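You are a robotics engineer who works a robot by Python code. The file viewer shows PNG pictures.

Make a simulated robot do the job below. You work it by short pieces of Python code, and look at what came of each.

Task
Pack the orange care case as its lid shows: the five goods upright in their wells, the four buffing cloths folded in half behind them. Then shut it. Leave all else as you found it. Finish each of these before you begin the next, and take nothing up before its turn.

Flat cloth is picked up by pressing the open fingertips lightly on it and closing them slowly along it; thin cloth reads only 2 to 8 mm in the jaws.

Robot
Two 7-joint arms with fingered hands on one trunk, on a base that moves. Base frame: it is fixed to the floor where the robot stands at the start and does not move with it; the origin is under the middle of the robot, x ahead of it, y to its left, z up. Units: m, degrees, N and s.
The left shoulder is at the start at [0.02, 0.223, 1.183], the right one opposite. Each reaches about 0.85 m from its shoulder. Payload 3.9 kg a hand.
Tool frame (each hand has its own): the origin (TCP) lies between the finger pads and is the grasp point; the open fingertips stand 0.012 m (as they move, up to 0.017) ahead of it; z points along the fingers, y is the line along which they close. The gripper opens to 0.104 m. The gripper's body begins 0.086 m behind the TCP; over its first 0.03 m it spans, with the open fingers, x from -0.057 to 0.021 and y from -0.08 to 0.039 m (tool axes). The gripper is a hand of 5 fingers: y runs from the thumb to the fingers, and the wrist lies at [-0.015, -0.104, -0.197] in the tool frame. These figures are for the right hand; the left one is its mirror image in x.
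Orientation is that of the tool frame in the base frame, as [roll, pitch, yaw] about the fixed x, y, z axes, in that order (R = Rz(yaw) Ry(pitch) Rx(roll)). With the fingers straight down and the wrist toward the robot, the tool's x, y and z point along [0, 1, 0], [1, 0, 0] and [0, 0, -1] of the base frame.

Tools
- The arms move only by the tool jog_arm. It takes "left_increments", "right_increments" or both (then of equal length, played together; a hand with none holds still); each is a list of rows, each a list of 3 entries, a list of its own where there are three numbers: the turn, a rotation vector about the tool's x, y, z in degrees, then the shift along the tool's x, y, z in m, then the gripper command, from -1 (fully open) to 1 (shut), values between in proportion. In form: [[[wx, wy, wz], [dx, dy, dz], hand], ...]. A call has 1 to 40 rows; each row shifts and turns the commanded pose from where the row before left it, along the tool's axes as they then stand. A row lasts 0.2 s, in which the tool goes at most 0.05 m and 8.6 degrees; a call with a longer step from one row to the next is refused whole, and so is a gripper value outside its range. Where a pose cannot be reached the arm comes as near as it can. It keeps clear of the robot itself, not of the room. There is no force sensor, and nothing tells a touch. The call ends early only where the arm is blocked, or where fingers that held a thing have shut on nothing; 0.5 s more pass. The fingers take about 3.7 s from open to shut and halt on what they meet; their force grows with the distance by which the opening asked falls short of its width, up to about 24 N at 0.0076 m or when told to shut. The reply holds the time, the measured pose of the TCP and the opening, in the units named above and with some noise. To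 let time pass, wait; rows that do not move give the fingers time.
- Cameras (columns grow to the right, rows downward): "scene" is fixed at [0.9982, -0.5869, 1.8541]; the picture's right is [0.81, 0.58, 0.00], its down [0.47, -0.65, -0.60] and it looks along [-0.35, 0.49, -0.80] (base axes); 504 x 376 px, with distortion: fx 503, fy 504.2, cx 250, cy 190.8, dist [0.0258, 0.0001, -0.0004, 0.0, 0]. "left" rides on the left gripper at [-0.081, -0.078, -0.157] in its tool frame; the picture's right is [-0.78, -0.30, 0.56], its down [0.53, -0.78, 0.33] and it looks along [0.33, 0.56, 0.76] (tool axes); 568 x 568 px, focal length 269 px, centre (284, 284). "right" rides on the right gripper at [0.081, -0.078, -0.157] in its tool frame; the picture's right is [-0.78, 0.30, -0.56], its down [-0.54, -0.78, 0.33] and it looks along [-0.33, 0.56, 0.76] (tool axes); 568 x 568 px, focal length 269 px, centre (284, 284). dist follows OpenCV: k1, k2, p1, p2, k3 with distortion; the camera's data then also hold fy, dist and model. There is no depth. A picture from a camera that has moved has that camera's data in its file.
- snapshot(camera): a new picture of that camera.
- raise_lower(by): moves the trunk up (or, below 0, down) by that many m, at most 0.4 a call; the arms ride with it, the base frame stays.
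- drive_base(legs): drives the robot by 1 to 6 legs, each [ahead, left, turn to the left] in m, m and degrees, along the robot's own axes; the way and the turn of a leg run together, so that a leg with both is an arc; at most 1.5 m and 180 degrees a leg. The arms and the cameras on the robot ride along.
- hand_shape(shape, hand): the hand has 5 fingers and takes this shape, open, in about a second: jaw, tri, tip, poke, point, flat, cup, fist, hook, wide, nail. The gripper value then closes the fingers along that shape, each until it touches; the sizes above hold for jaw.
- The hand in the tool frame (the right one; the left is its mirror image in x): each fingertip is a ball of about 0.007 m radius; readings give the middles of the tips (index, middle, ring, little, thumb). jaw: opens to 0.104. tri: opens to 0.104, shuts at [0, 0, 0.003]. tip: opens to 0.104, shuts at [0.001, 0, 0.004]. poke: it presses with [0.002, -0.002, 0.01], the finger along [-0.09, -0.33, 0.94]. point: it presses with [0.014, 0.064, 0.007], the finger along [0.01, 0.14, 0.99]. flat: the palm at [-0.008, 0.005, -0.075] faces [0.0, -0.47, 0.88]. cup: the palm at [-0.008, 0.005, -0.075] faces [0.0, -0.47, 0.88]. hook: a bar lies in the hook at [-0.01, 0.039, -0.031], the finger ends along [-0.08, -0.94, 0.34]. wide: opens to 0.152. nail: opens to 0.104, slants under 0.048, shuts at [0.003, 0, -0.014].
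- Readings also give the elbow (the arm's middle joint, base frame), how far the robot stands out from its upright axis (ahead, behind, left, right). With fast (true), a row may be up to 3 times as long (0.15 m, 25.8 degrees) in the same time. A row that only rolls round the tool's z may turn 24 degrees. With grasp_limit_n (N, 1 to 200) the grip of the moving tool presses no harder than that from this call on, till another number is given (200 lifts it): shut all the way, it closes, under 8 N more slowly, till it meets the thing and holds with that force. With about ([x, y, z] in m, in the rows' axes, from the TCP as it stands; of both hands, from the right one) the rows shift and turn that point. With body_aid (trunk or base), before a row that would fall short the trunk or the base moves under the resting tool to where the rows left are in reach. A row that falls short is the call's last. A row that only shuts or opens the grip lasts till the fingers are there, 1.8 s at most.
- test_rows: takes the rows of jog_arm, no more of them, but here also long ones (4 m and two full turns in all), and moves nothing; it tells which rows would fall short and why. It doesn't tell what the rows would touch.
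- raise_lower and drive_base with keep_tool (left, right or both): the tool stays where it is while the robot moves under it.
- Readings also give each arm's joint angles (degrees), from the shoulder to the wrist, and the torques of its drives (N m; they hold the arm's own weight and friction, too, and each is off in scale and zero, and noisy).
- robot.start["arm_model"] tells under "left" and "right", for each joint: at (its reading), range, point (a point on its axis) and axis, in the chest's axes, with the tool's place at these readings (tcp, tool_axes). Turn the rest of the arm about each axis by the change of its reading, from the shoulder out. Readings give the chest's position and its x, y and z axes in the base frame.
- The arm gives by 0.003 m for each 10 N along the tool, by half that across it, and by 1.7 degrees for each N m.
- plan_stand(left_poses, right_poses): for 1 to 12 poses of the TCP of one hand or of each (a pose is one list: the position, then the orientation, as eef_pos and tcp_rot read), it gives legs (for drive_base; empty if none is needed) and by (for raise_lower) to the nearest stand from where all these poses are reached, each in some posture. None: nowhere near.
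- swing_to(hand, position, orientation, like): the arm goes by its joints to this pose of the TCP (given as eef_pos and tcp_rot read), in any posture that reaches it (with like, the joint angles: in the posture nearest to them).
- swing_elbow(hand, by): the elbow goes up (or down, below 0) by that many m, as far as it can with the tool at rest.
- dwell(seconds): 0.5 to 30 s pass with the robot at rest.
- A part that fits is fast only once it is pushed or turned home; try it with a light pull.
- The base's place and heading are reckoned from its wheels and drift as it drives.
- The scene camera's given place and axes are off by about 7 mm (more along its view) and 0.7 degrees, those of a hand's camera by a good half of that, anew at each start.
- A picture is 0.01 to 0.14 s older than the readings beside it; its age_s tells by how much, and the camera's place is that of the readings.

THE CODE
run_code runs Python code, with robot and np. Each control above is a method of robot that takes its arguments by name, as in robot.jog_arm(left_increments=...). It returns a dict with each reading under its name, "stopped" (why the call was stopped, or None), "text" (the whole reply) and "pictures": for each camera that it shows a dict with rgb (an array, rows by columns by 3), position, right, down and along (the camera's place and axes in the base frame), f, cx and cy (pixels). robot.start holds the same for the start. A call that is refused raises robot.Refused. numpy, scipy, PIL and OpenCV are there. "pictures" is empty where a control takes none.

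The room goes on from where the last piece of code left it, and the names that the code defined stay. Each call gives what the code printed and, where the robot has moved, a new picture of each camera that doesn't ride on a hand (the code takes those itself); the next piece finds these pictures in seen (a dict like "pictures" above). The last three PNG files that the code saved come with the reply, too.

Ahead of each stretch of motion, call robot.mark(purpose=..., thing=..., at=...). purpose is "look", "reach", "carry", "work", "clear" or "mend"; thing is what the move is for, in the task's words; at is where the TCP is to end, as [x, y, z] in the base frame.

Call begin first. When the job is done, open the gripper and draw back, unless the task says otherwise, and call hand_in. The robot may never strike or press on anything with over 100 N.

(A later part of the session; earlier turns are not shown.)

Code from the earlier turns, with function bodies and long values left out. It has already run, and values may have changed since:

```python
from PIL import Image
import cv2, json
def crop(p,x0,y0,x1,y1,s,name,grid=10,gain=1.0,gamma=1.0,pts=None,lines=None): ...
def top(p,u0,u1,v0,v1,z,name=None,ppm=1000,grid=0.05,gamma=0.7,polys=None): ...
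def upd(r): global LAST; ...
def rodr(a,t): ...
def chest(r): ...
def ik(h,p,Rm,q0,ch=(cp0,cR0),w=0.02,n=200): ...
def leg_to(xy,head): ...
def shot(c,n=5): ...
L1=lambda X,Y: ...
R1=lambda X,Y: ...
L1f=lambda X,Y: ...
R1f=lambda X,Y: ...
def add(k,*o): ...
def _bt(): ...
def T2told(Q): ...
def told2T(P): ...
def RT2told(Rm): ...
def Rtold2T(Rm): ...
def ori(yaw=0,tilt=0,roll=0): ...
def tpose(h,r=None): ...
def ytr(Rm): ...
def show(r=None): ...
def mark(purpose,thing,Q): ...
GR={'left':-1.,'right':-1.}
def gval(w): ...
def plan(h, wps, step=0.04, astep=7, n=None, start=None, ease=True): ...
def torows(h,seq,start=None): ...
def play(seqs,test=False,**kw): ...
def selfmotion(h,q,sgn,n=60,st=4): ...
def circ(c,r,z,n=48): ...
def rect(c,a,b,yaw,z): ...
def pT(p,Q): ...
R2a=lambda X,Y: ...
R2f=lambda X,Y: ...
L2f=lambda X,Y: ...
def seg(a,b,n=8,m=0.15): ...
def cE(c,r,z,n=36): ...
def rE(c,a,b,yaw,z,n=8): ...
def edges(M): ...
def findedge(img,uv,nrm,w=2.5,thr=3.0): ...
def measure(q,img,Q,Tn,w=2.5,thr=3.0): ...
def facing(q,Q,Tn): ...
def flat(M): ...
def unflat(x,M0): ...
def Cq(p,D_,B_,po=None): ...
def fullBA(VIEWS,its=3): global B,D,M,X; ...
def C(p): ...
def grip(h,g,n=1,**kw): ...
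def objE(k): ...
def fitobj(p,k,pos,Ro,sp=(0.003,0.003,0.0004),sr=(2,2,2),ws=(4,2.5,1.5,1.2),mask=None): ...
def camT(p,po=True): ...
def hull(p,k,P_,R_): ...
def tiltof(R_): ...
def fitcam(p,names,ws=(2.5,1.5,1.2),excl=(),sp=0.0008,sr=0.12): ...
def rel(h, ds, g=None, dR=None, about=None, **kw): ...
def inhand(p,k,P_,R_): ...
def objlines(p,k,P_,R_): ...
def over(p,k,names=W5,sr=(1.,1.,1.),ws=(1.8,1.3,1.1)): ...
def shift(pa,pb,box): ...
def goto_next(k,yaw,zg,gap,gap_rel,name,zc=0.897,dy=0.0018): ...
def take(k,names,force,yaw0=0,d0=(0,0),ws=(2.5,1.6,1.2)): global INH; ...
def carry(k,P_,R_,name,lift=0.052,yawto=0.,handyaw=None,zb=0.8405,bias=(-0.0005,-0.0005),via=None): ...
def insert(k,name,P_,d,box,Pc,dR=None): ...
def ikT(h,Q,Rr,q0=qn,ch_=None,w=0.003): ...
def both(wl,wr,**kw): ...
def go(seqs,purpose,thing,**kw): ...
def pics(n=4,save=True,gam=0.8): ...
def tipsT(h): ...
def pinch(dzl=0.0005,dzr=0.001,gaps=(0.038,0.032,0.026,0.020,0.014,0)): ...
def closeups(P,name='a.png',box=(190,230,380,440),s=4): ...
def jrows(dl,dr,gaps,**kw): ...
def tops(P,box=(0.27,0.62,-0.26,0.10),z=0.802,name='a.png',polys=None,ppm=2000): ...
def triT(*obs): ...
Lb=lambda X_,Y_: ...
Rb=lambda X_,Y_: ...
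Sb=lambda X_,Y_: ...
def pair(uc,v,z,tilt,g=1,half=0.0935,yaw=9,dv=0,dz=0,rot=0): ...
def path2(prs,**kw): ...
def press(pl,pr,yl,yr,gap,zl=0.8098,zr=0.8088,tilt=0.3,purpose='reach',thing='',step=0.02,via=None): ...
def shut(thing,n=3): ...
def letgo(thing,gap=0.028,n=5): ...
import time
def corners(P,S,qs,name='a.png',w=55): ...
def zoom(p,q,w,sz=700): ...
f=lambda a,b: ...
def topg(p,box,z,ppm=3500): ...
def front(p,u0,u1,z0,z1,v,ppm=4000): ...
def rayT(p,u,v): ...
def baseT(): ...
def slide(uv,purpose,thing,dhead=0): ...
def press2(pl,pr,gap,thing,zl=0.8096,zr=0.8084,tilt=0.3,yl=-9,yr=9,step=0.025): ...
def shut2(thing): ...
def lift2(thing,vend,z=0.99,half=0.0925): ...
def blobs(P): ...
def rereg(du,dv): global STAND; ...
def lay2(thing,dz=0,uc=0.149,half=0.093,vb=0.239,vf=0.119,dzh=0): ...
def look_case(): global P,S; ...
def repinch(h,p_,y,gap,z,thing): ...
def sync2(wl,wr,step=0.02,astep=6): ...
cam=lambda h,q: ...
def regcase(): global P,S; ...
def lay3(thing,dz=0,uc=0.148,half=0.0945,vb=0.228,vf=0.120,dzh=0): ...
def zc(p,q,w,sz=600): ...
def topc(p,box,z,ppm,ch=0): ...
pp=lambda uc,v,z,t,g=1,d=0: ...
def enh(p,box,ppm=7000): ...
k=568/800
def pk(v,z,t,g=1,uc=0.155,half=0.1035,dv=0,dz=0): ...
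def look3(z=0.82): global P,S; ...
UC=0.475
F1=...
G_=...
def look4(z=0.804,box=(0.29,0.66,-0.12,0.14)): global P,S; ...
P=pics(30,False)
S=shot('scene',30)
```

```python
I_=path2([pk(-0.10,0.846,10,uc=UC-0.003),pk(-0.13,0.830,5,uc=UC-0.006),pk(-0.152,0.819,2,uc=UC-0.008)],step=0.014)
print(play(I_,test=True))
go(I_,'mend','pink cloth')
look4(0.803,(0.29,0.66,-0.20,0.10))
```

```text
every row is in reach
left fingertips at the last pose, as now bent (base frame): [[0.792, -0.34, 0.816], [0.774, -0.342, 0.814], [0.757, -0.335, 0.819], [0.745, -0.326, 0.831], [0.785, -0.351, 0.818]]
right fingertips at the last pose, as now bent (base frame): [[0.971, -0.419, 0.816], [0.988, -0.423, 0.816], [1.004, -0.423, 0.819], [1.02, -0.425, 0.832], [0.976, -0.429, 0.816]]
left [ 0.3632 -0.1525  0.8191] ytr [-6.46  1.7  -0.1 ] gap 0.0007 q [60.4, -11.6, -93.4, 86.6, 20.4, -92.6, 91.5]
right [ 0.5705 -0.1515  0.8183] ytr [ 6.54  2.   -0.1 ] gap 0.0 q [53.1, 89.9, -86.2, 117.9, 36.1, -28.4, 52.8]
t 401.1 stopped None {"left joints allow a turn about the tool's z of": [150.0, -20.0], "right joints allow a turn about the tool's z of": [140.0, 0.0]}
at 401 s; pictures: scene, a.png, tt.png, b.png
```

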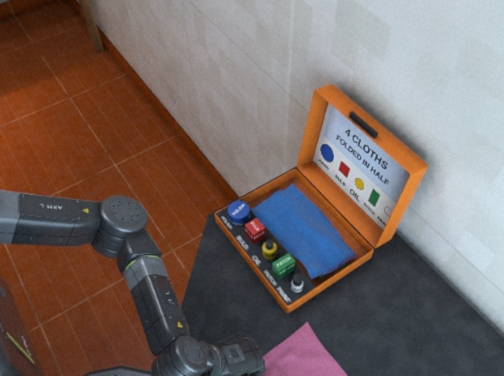

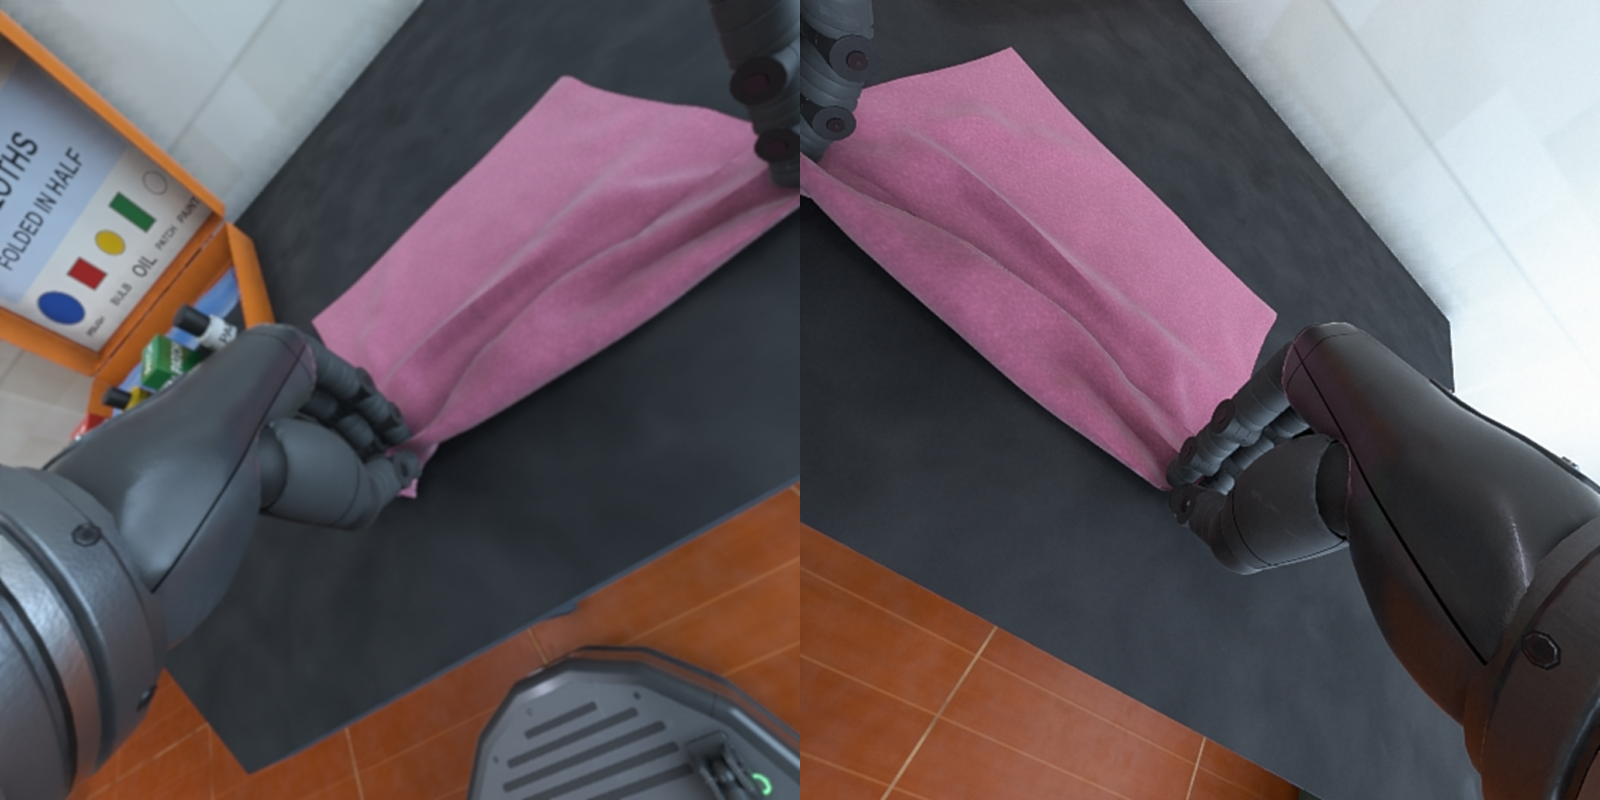

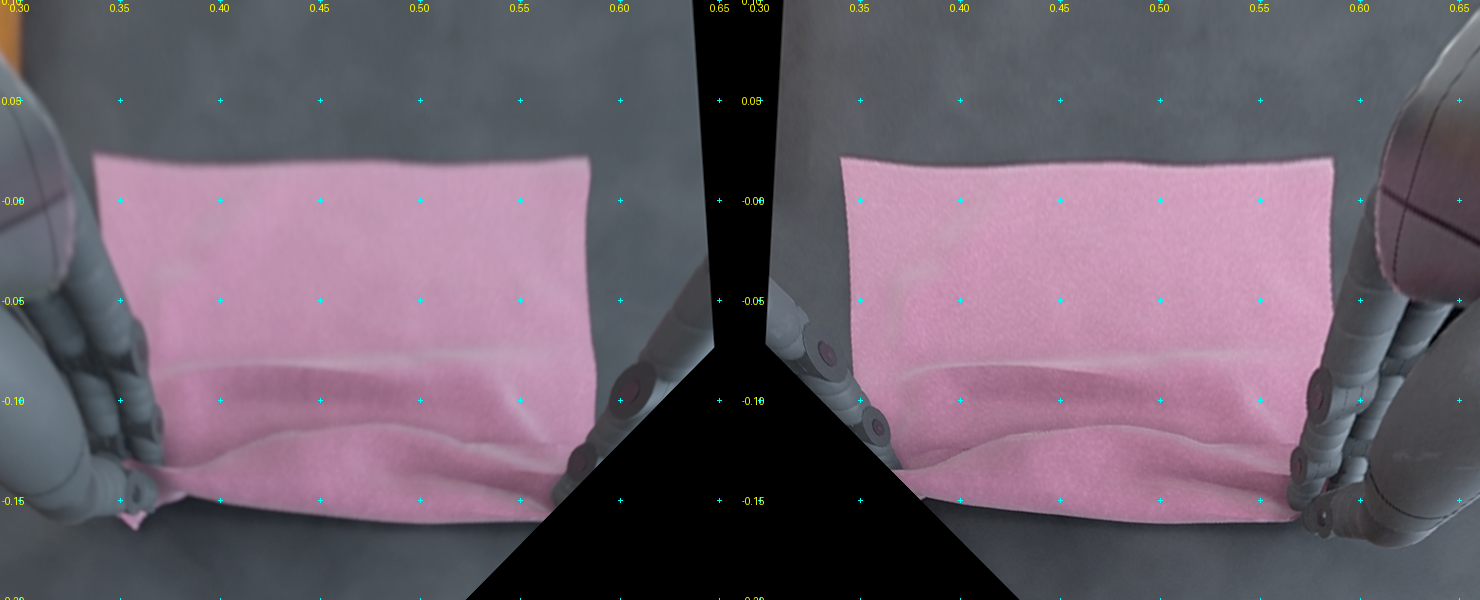

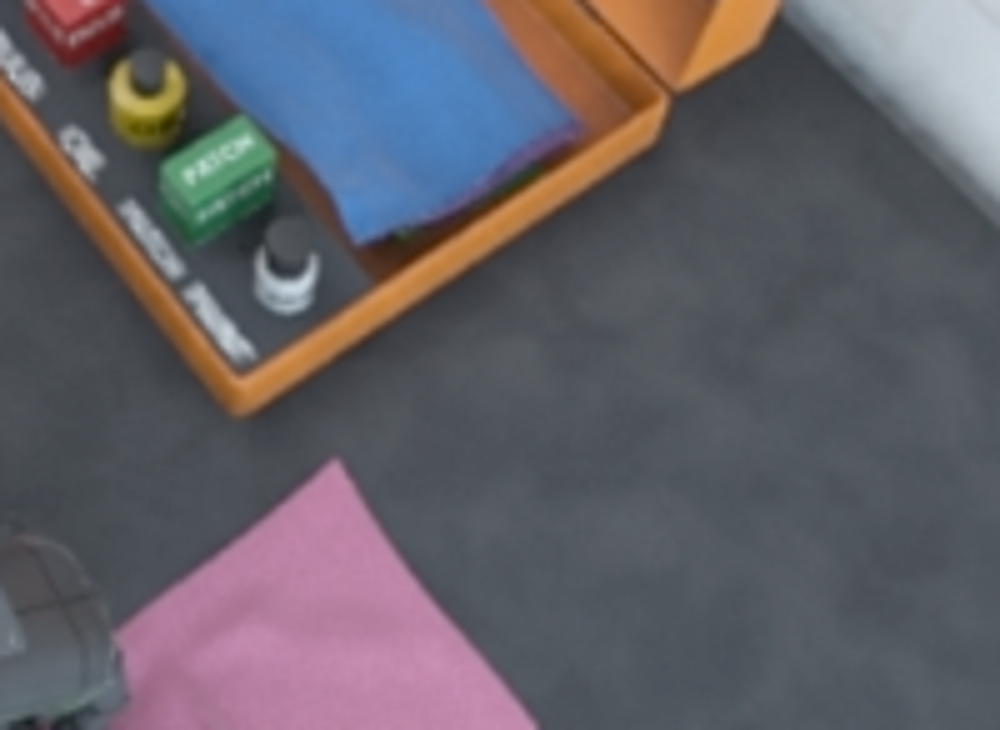

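```python
uc=UC-0.008; g=gval(0.022)
J_=[pk(-0.152,0.818,2,g=g,uc=uc)]*3+[pk(v,z,t,g=g,uc=uc) for v,z,t in ((-0.157,0.817,1.5),(-0.167,0.816,1),(-0.178,0.816,1),(-0.188,0.817,1),(-0.193,0.823,1),(-0.192,0.835,1))]
sq={'left':[j[0] for j in J_],'right':[j[1] for j in J_]}
g2=gval(0.046)
for v,z in ((-0.183,0.850),(-0.165,0.862),(-0.143,0.869),(-0.123,0.871),(-0.111,0.870),(-0.107,0.869)):
    j=pk(v,z,1,g=g2,uc=uc-0.002,half=0.1025); sq['left'].append(j[0]); sq['right'].append(j[1])
t=play(sq,test=True); print(t)
if 'every row' in t:
    go(sq,'mend','pink cloth'); look4(0.803,(0.29,0.66,-0.24,0.06))
```

```text
every row is in reach
left fingertips at the last pose, as now bent (base frame): [[0.807, -0.297, 0.866], [0.789, -0.299, 0.864], [0.771, -0.292, 0.869], [0.759, -0.283, 0.881], [0.799, -0.308, 0.868]]
right fingertips at the last pose, as now bent (base frame): [[0.984, -0.375, 0.867], [1.001, -0.38, 0.867], [1.016, -0.38, 0.869], [1.032, -0.382, 0.882], [0.988, -0.386, 0.867]]
left [ 0.3627 -0.1073  0.869 ] ytr [-6.46  1.2  -0.1 ] gap 0.0458 q [66.1, -11.2, -86.8, 83.9, 25.7, -92.0, 84.9]
right [ 0.5678 -0.1078  0.8686] ytr [6.54 0.9  0.  ] gap 0.0427 q [55.4, 86.7, -75.1, 115.3, 55.5, -38.3, 36.9]
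t 405.3 stopped None {"left joints allow a turn about the tool's z of": [140.0, -30.0], "right joints allow a turn about the tool's z of": [140.0, -10.0]}
at 405 s; pictures: scene, a.png, tt.png, b.png
```

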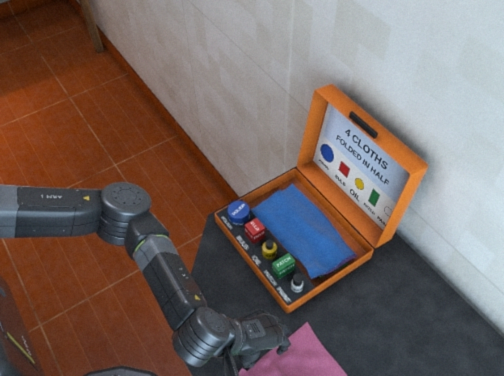

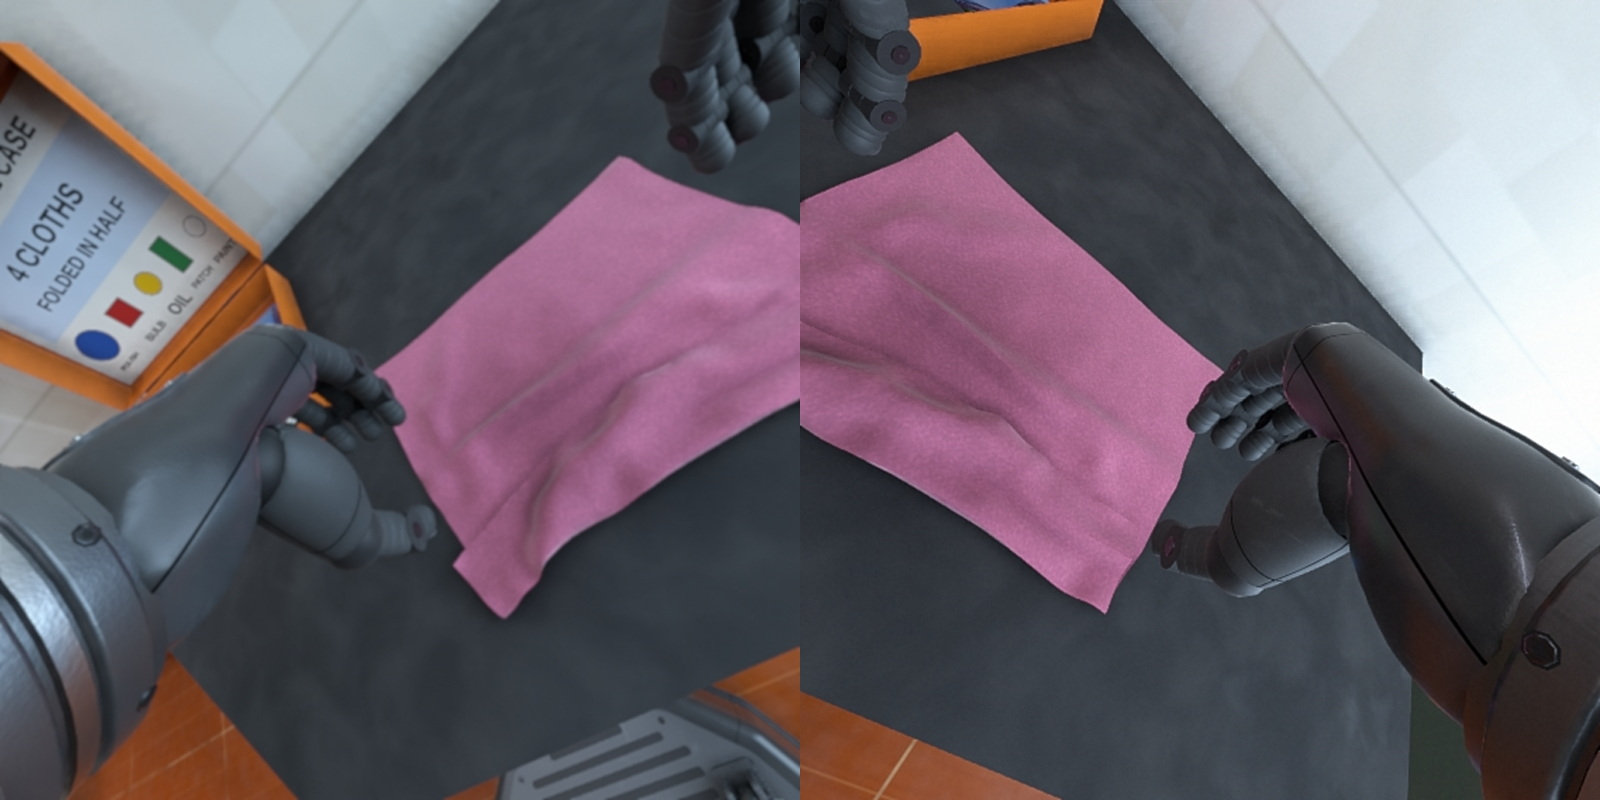

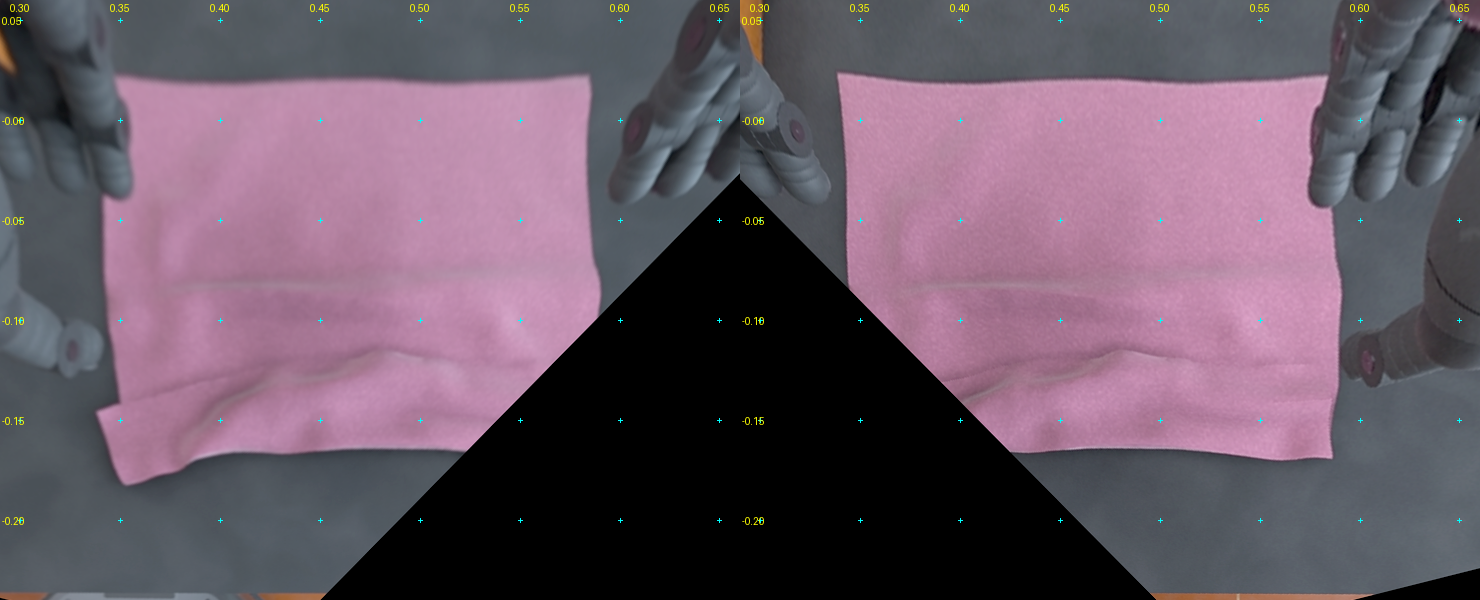

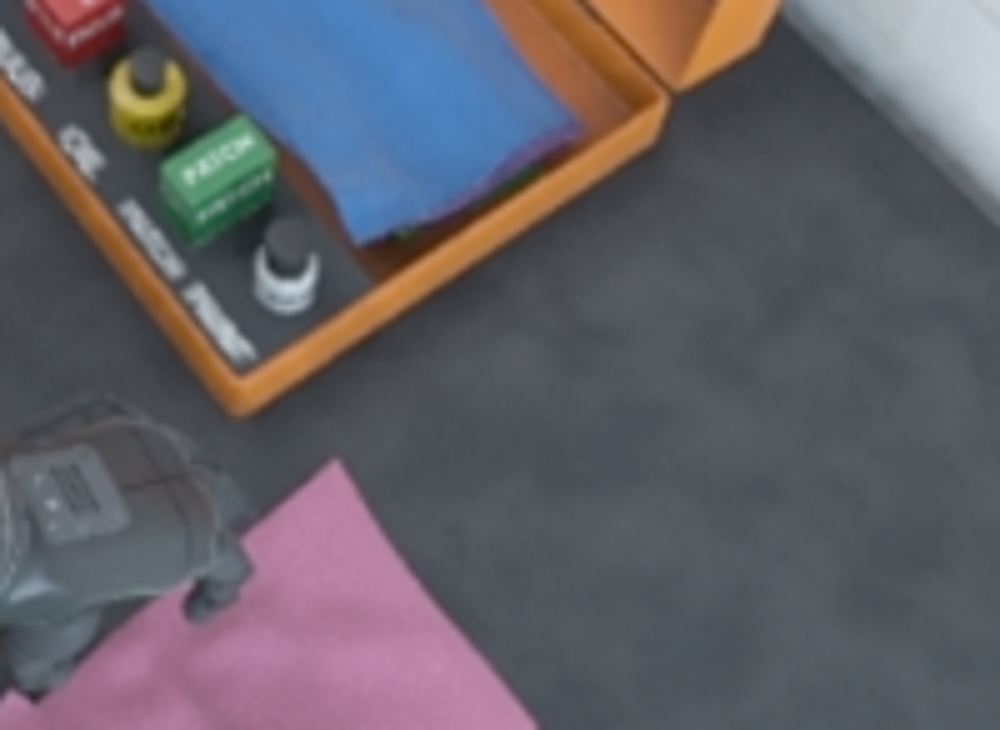

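```python
P=pics(30,False)
top(P['left'],0.32,0.43,-0.19,-0.03,0.803,'l.png',5500,grid=0.01)
top(P['right'],0.50,0.61,-0.19,-0.03,0.803,'r.png',5500,grid=0.01)
Image.fromarray(np.hstack([enh(P['left'],(0.32,0.47,-0.19,0.03),4000),enh(P['right'],(0.46,0.61,-0.19,0.03),4000)])).save('tt.png')
print('FL',triT((P['right'],158*k-.5,131*k-.5),(S,240+337/5-.5,230+458/5-.5)))
for h,x,y in (('right',158,131),('left',622,154)):
    o,d=rayT(P[h],x*k-.5,y*k-.5); print(h,(o+d*(0.8025-o[2])/d[2]).round(4))
```

```text
FL (array([0.3381, 0.0236, 0.8033]), [array([-1.1, -0.5]), array([0.4, 0.1])])
right [0.3382 0.0248 0.8025]
left [0.5866 0.0221 0.8025]
at 405 s; pictures: l.png, r.png, tt.png
```

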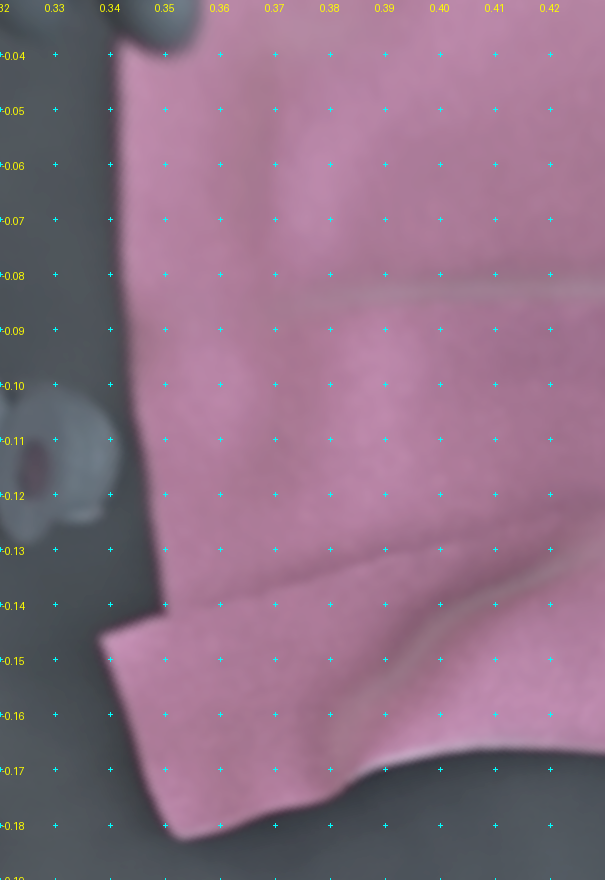

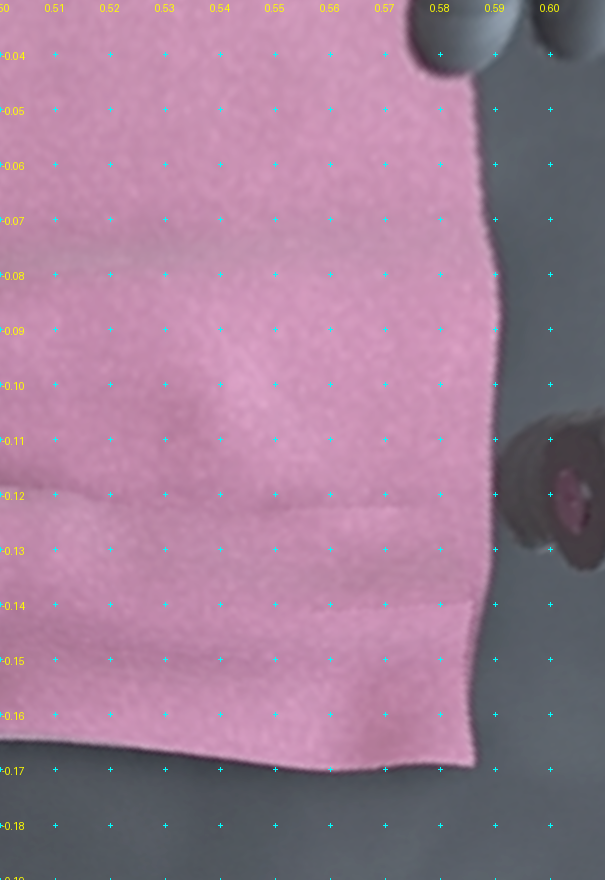

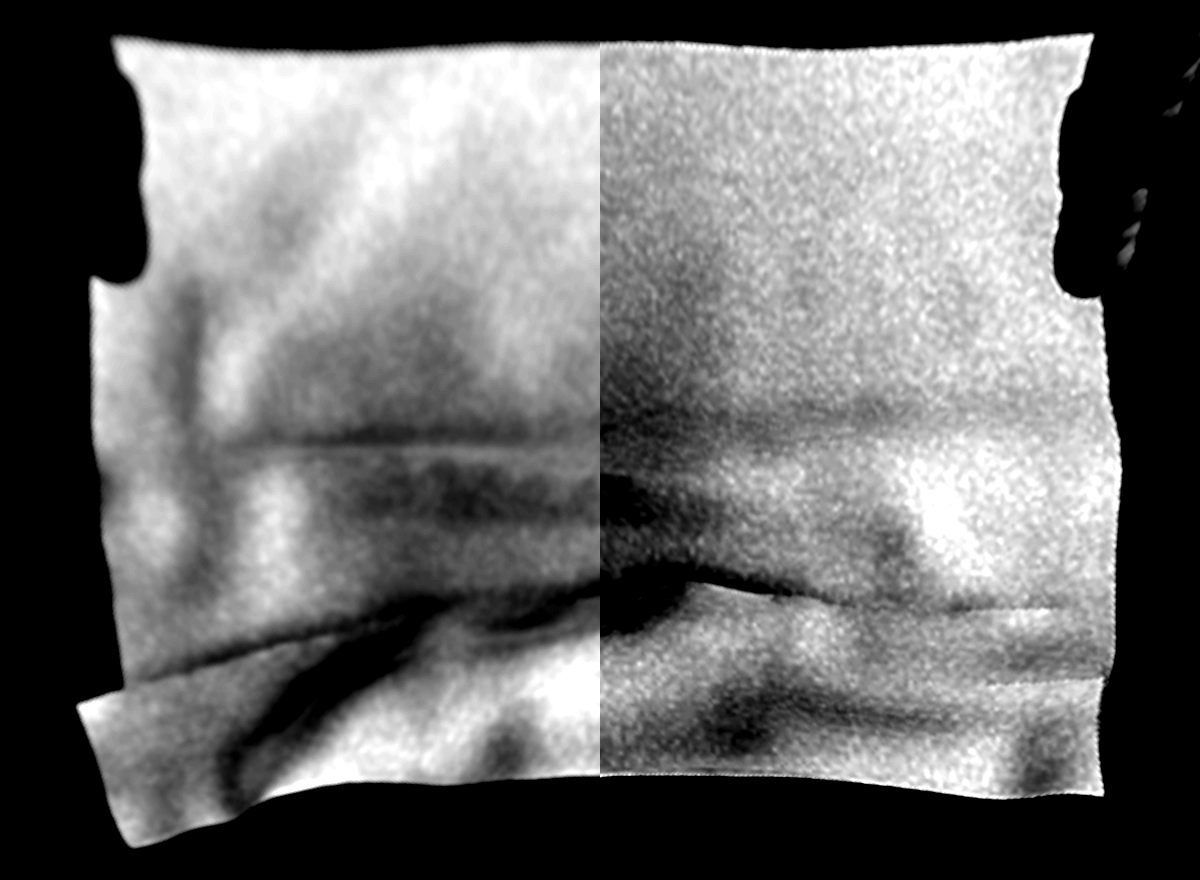

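```python
g=gval(0.046); pl=np.array([0.364,-0.099]); pr=np.array([0.572,-0.0935]); yl,yr=-6.5,6.5
sq=both([([*pl,0.83],ori(yl,0.4),g)],[([*pr,0.83],ori(yr,0.5),g)],step=0.02)
for h,p_,y,z,t in [('left',pl,yl,0.8086,0.4),('right',pr,yr,0.8078,0.5)]: sq[h]+=[(np.array([*p_,zz]),ori(y,t),g) for zz in (0.821,0.814,0.811,z)]
r=go(sq,'reach','pink cloth'); print(tipsT('left')[[0,1,2,4]],tipsT('right')[[0,1,2,4]])
P=pics(10,False)
crop(P['left'],200,230,400,450,4,'l.png',grid=0,gamma=0.8); crop(P['right'],170,230,370,450,4,'r.png',grid=0,gamma=0.8)
```

```text
left [ 0.3641 -0.0989  0.8123] ytr [-6.46  0.4  -0.3 ] gap 0.0462 q [61.2, -11.8, -89.7, 76.2, 22.2, -84.3, 84.5]
right [ 0.5717 -0.093   0.8123] ytr [ 6.54  0.4  -0.3 ] gap 0.0437 q [55.7, 80.3, -82.6, 106.8, 49.3, -32.5, 40.1]
t 407.3 stopped None {"left joints allow a turn about the tool's z of": [130.0, -20.0], "right joints allow a turn about the tool's z of": [150.0, 0.0]}
[[ 0.3731 -0.0699  0.8082]
 [ 0.3563 -0.0675  0.8087]
 [ 0.3387 -0.0664  0.8116]
 [ 0.3602 -0.1302  0.809 ]] [[ 0.5625 -0.0632  0.8079]
 [ 0.5792 -0.0618  0.8083]
 [ 0.5961 -0.0584  0.8129]
 [ 0.5762 -0.1235  0.8094]]
at 407 s; pictures: scene, l.png, r.png
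```

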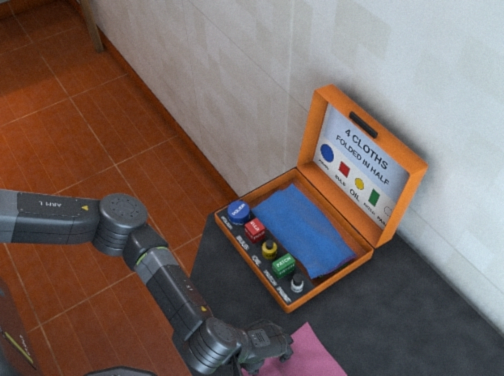

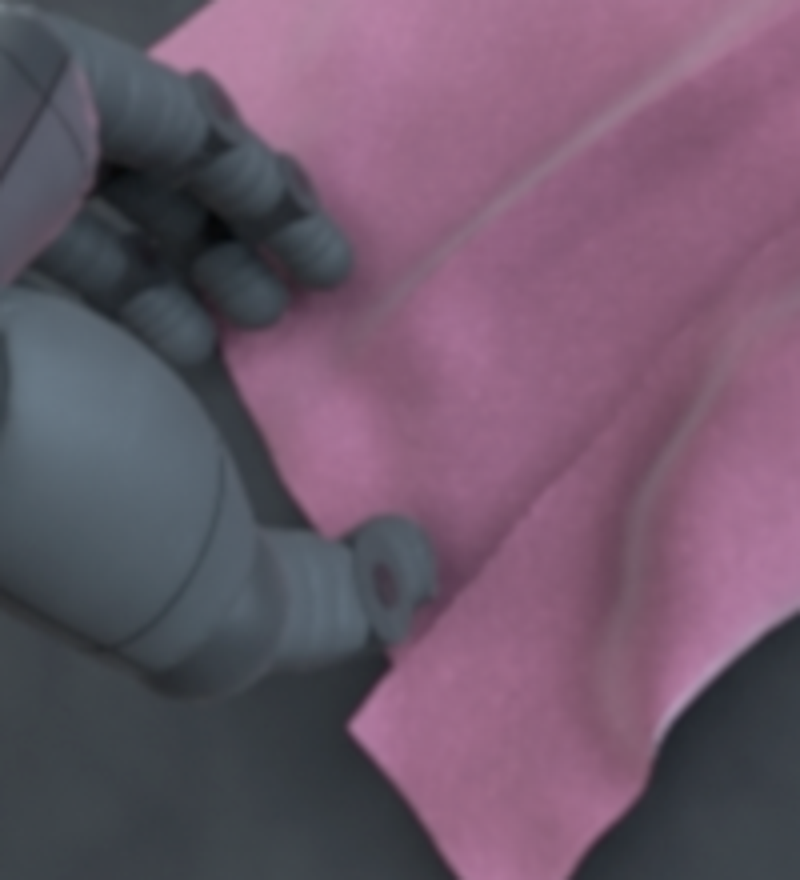

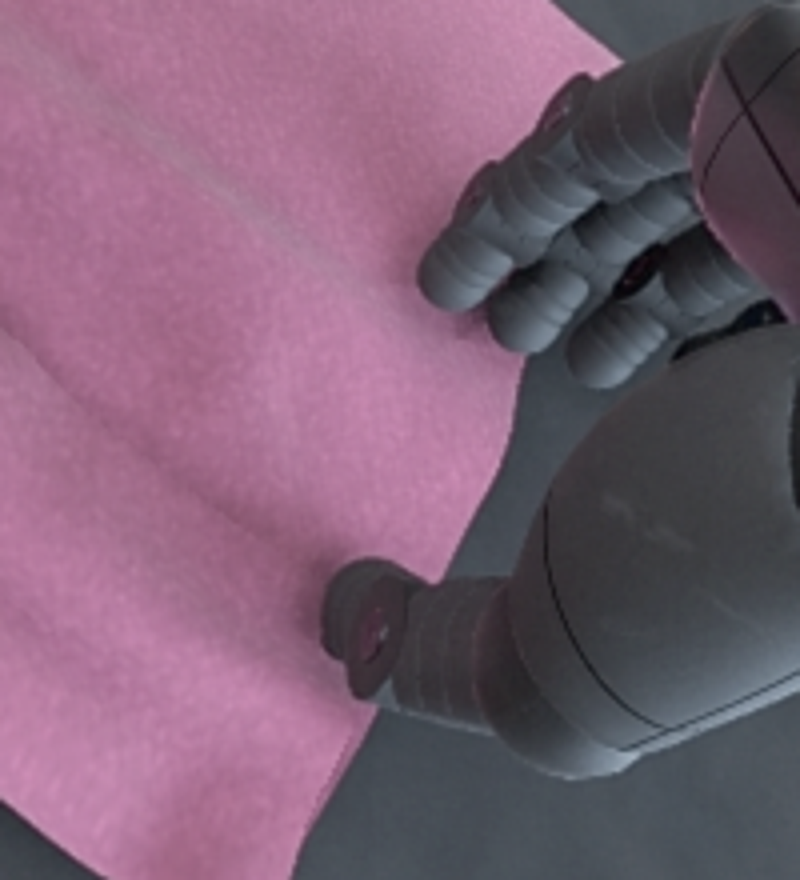

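```python
shut2('pink cloth'); print(tipsT('left')[[0,1,2,4]],tipsT('right')[[0,1,2,4]])
P=pics(10,False)
crop(P['left'],200,230,400,450,4,'l.png',grid=0,gamma=0.8); crop(P['right'],170,230,370,450,4,'r.png',grid=0,gamma=0.8)
tops(P,(0.29,0.66,-0.24,0.06),0.803,'tt.png')
```

```text
left [ 0.364  -0.099   0.8108] ytr [-6.56  0.5   0.1 ] gap 0.0 q [61.2, -11.9, -89.9, 76.1, 22.1, -84.4, 84.5]
right [ 0.5715 -0.0938  0.8095] ytr [6.54 0.5  0.2 ] gap 0.0 q [55.3, 80.4, -82.7, 106.6, 49.2, -31.7, 40.4]
t 410.3 stopped None {"left joints allow a turn about the tool's z of": [130.0, -20.0], "right joints allow a turn about the tool's z of": [150.0, 0.0]}
[[ 0.3705 -0.1021  0.8082]
 [ 0.3533 -0.0979  0.8094]
 [ 0.3358 -0.0968  0.8099]
 [ 0.3623 -0.1038  0.8117]] [[ 0.5662 -0.0968  0.8077]
 [ 0.584  -0.0962  0.8073]
 [ 0.5992 -0.0904  0.8088]
 [ 0.5731 -0.1021  0.8095]]
at 410 s; pictures: scene, l.png, r.png, tt.png
```

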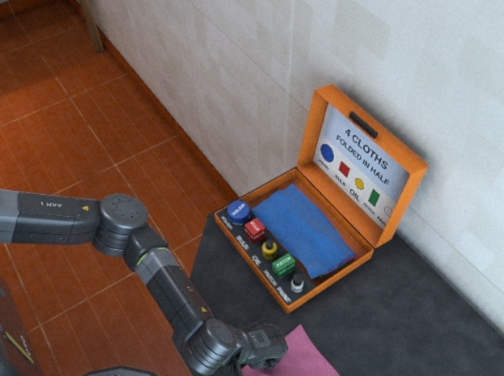

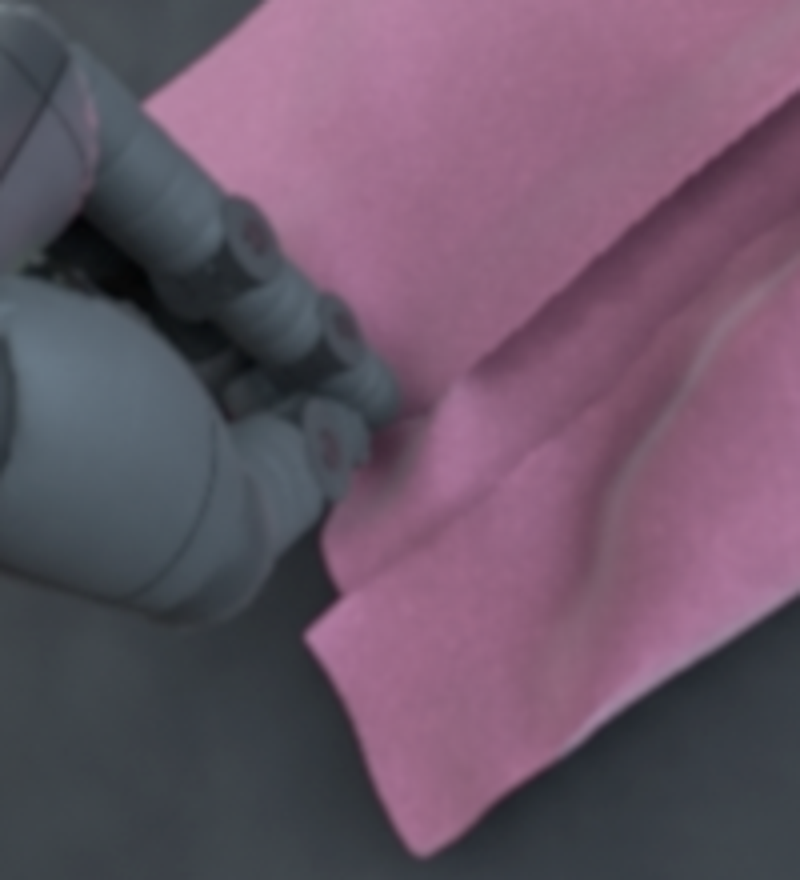

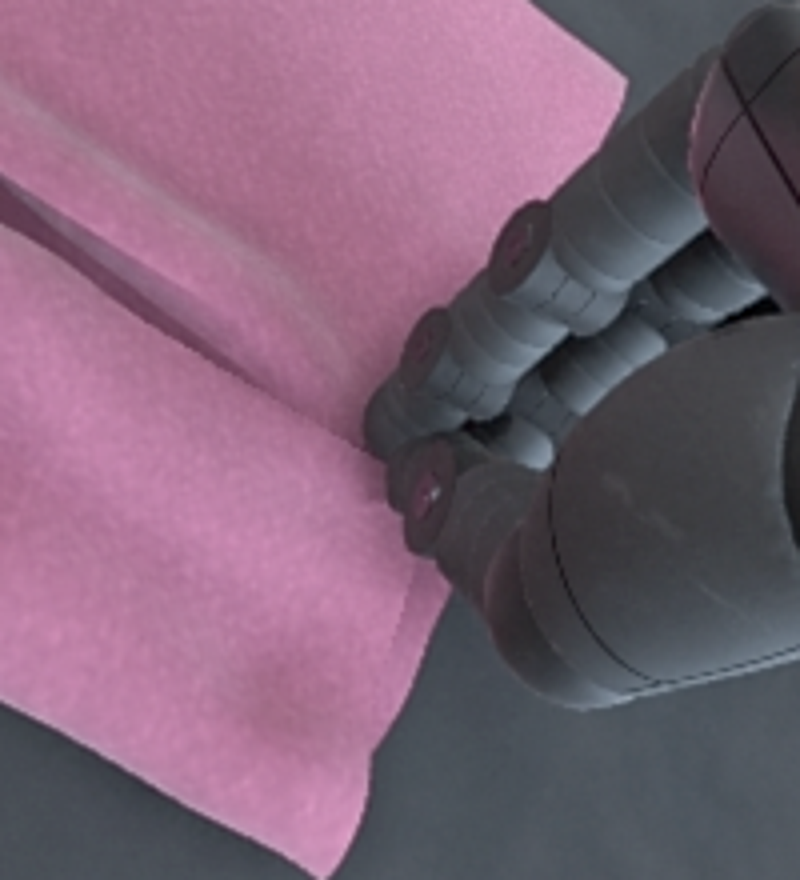

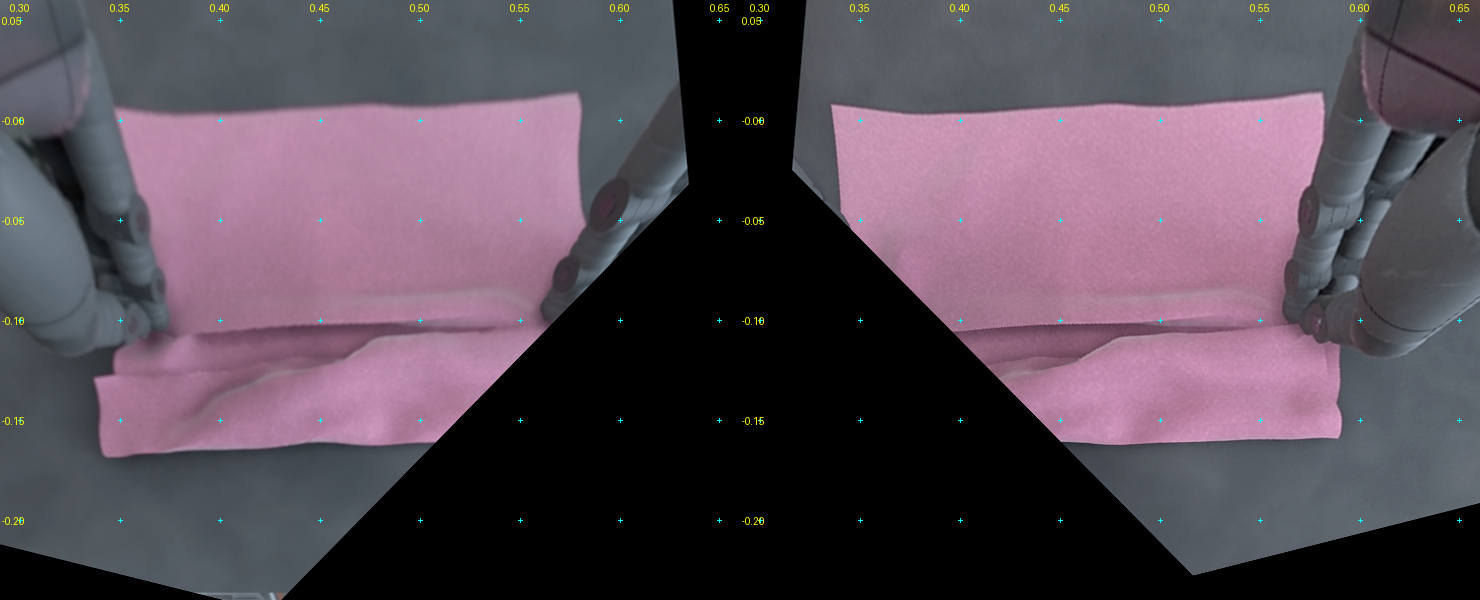

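```python
sq={h:[(tpose(h)[0]*[1,1,0]+[0,0,z],tpose(h)[1],1) for z in (0.814,0.822,0.829,0.832)] for h in ['left','right']}
go(sq,'carry','pink cloth')
time.sleep(0.5); P=pics(10,False)
crop(P['left'],200,230,400,450,4,'l.png',grid=0,gamma=0.8); crop(P['right'],170,230,370,450,4,'r.png',grid=0,gamma=0.8)
tops(P,(0.29,0.66,-0.24,0.06),0.803,'tt.png')
```

```text
left [ 0.3631 -0.0987  0.8294] ytr [-6.46  0.4   0.2 ] gap 0.0 q [63.5, -11.6, -89.2, 78.4, 24.2, -86.7, 84.5]
right [ 0.5722 -0.0933  0.8314] ytr [6.54 0.5  0.2 ] gap 0.0 q [57.3, 82.2, -81.3, 108.9, 52.9, -34.3, 37.7]
t 411.6 stopped None {"left joints allow a turn about the tool's z of": [130.0, -20.0], "right joints allow a turn about the tool's z of": [150.0, -10.0]}
at 412 s; pictures: scene, l.png, r.png, tt.png
```

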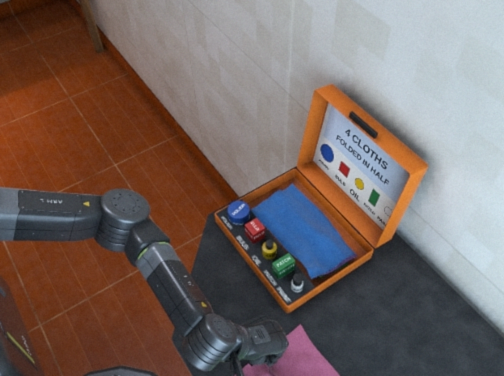

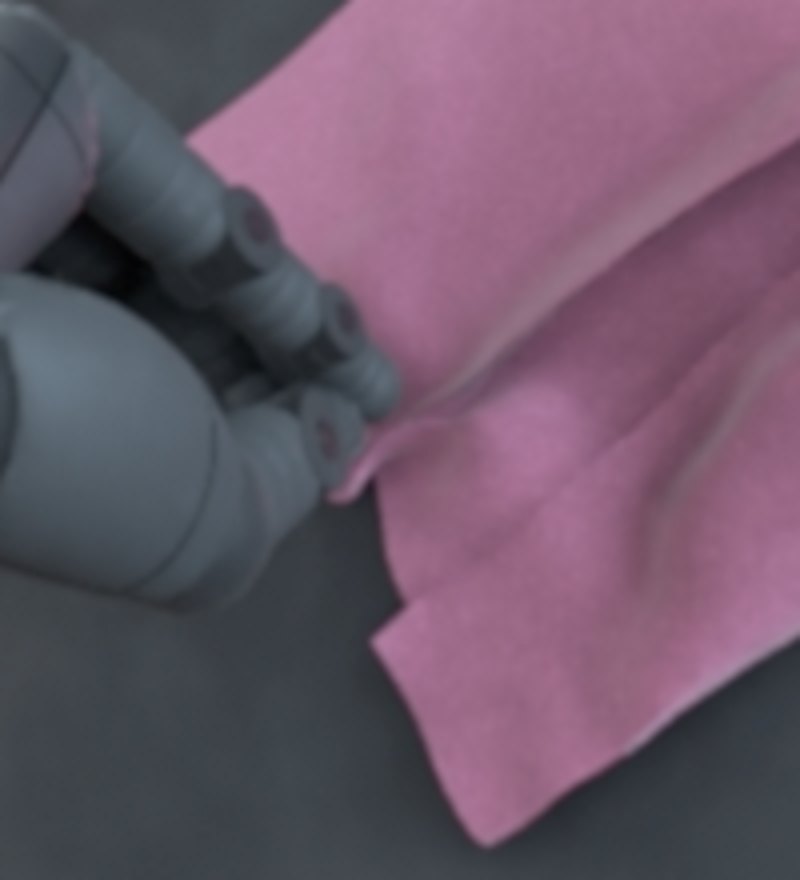

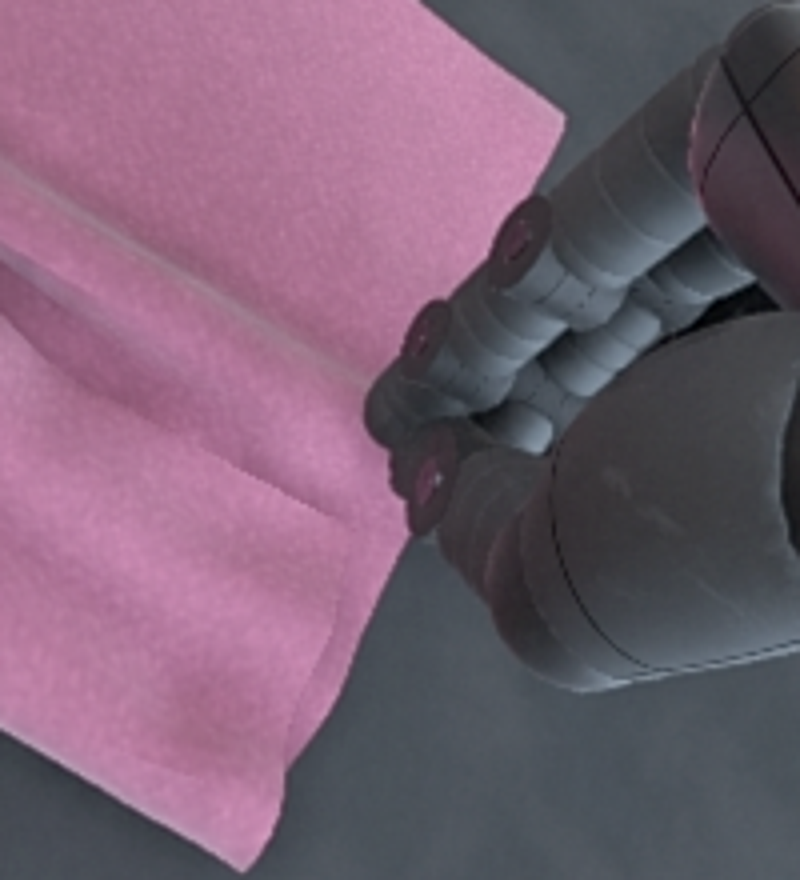

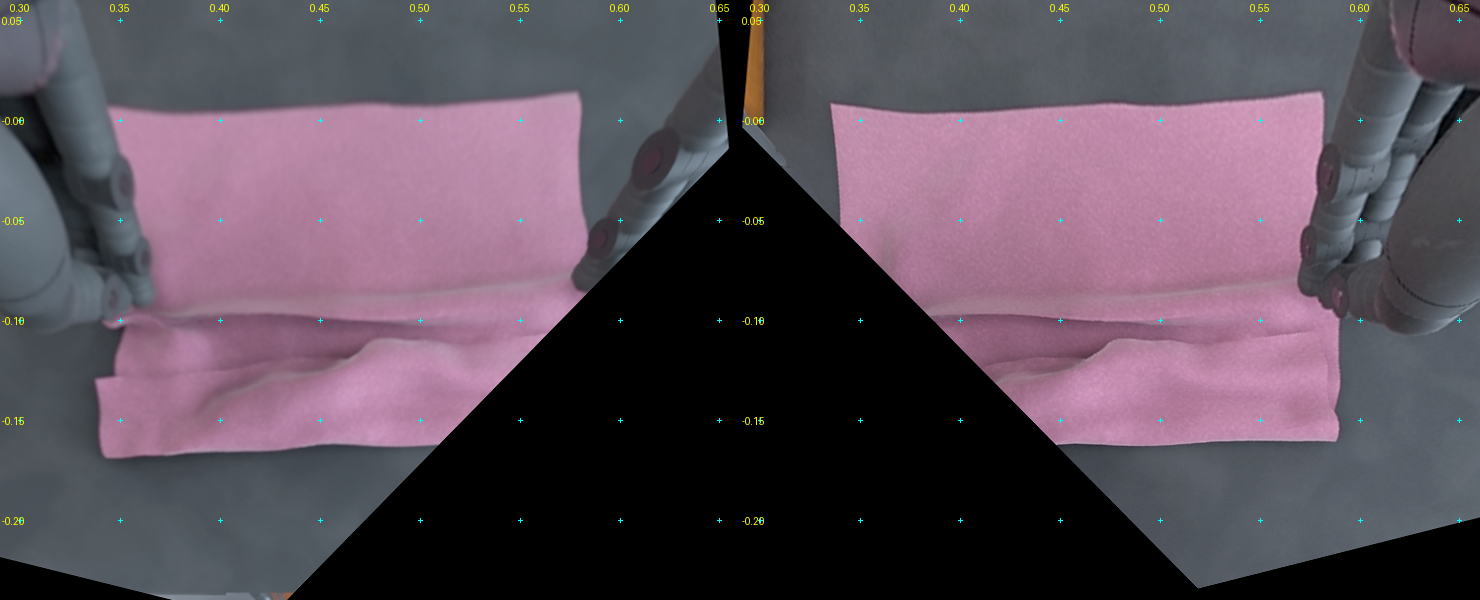

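```python
p_=np.array([0.568,-0.0925]); y=4; g=gval(0.078)
sq=[(np.array([0.571,-0.093,0.833]),ori(6,0.5),g)]+[(np.array([*p_,z]),ori(y,0.5),g) for z in np.linspace(0.833,0.826,11)]+[(np.array([*p_,zz]),ori(y,0.5),g) for zz in (0.820,0.815,0.812,0.8092)]
r=go({'right':sq},'mend','pink cloth'); print(tipsT('right')[[0,1,2,4]])
mark('mend','pink cloth',tpose('right')[0]); g=gval(0.046)
r=upd(robot.jog_arm(right_increments=[[[0,0,0],[0,0,0],g]]*2)); GR['right']=g; show(); print(tipsT('right')[[0,1,2,4]])
P=pics(10,False)
crop(P['right'],120,200,370,470,4,'r.png',grid=0,gamma=0.8); crop(P['left'],250,80,568,450,3,'l.png',grid=0,gamma=0.8)
tops(P,(0.29,0.66,-0.24,0.06),0.803,'tt.png')
```

```text
left [ 0.3637 -0.0992  0.8293] ytr [-6.46  0.4   0.2 ] gap 0.0 q [63.4, -11.7, -89.2, 78.3, 24.2, -86.7, 84.5]
right [ 0.5679 -0.0916  0.8114] ytr [ 3.84  0.2  -0.3 ] gap 0.078 q [54.7, 79.8, -81.2, 108.1, 45.4, -35.2, 45.9]
t 416.1 stopped stopped in row 16 (left hand): the held thing left the tool; the commanded pose is now the measured one {"right joints allow a turn about the tool's z of": [150.0, -10.0], 'stopped in row 16 (left hand)': 'the held thing left the tool; the commanded pose is now the measured one'}
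[[ 0.5591 -0.0465  0.8071]
 [ 0.5754 -0.0453  0.8081]
 [ 0.5916 -0.043   0.8107]
 [ 0.571  -0.1381  0.8086]]
left [ 0.3633 -0.0989  0.8294] ytr [-6.46  0.4   0.1 ] gap 0.0 q [63.4, -11.6, -89.2, 78.3, 24.2, -86.7, 84.5]
right [ 0.568  -0.0911  0.8119] ytr [ 3.84  0.4  -0.3 ] gap 0.0262 q [54.6, 79.9, -81.2, 108.1, 45.3, -35.0, 46.0]
t 418.0 stopped None {"right joints allow a turn about the tool's z of": [150.0, -10.0]}
[[ 0.5622 -0.0757  0.8092]
 [ 0.5772 -0.0718  0.8074]
 [ 0.5941 -0.0755  0.8113]
 [ 0.5686 -0.1097  0.8097]]
at 418 s; pictures: scene, r.png, l.png, tt.png
```

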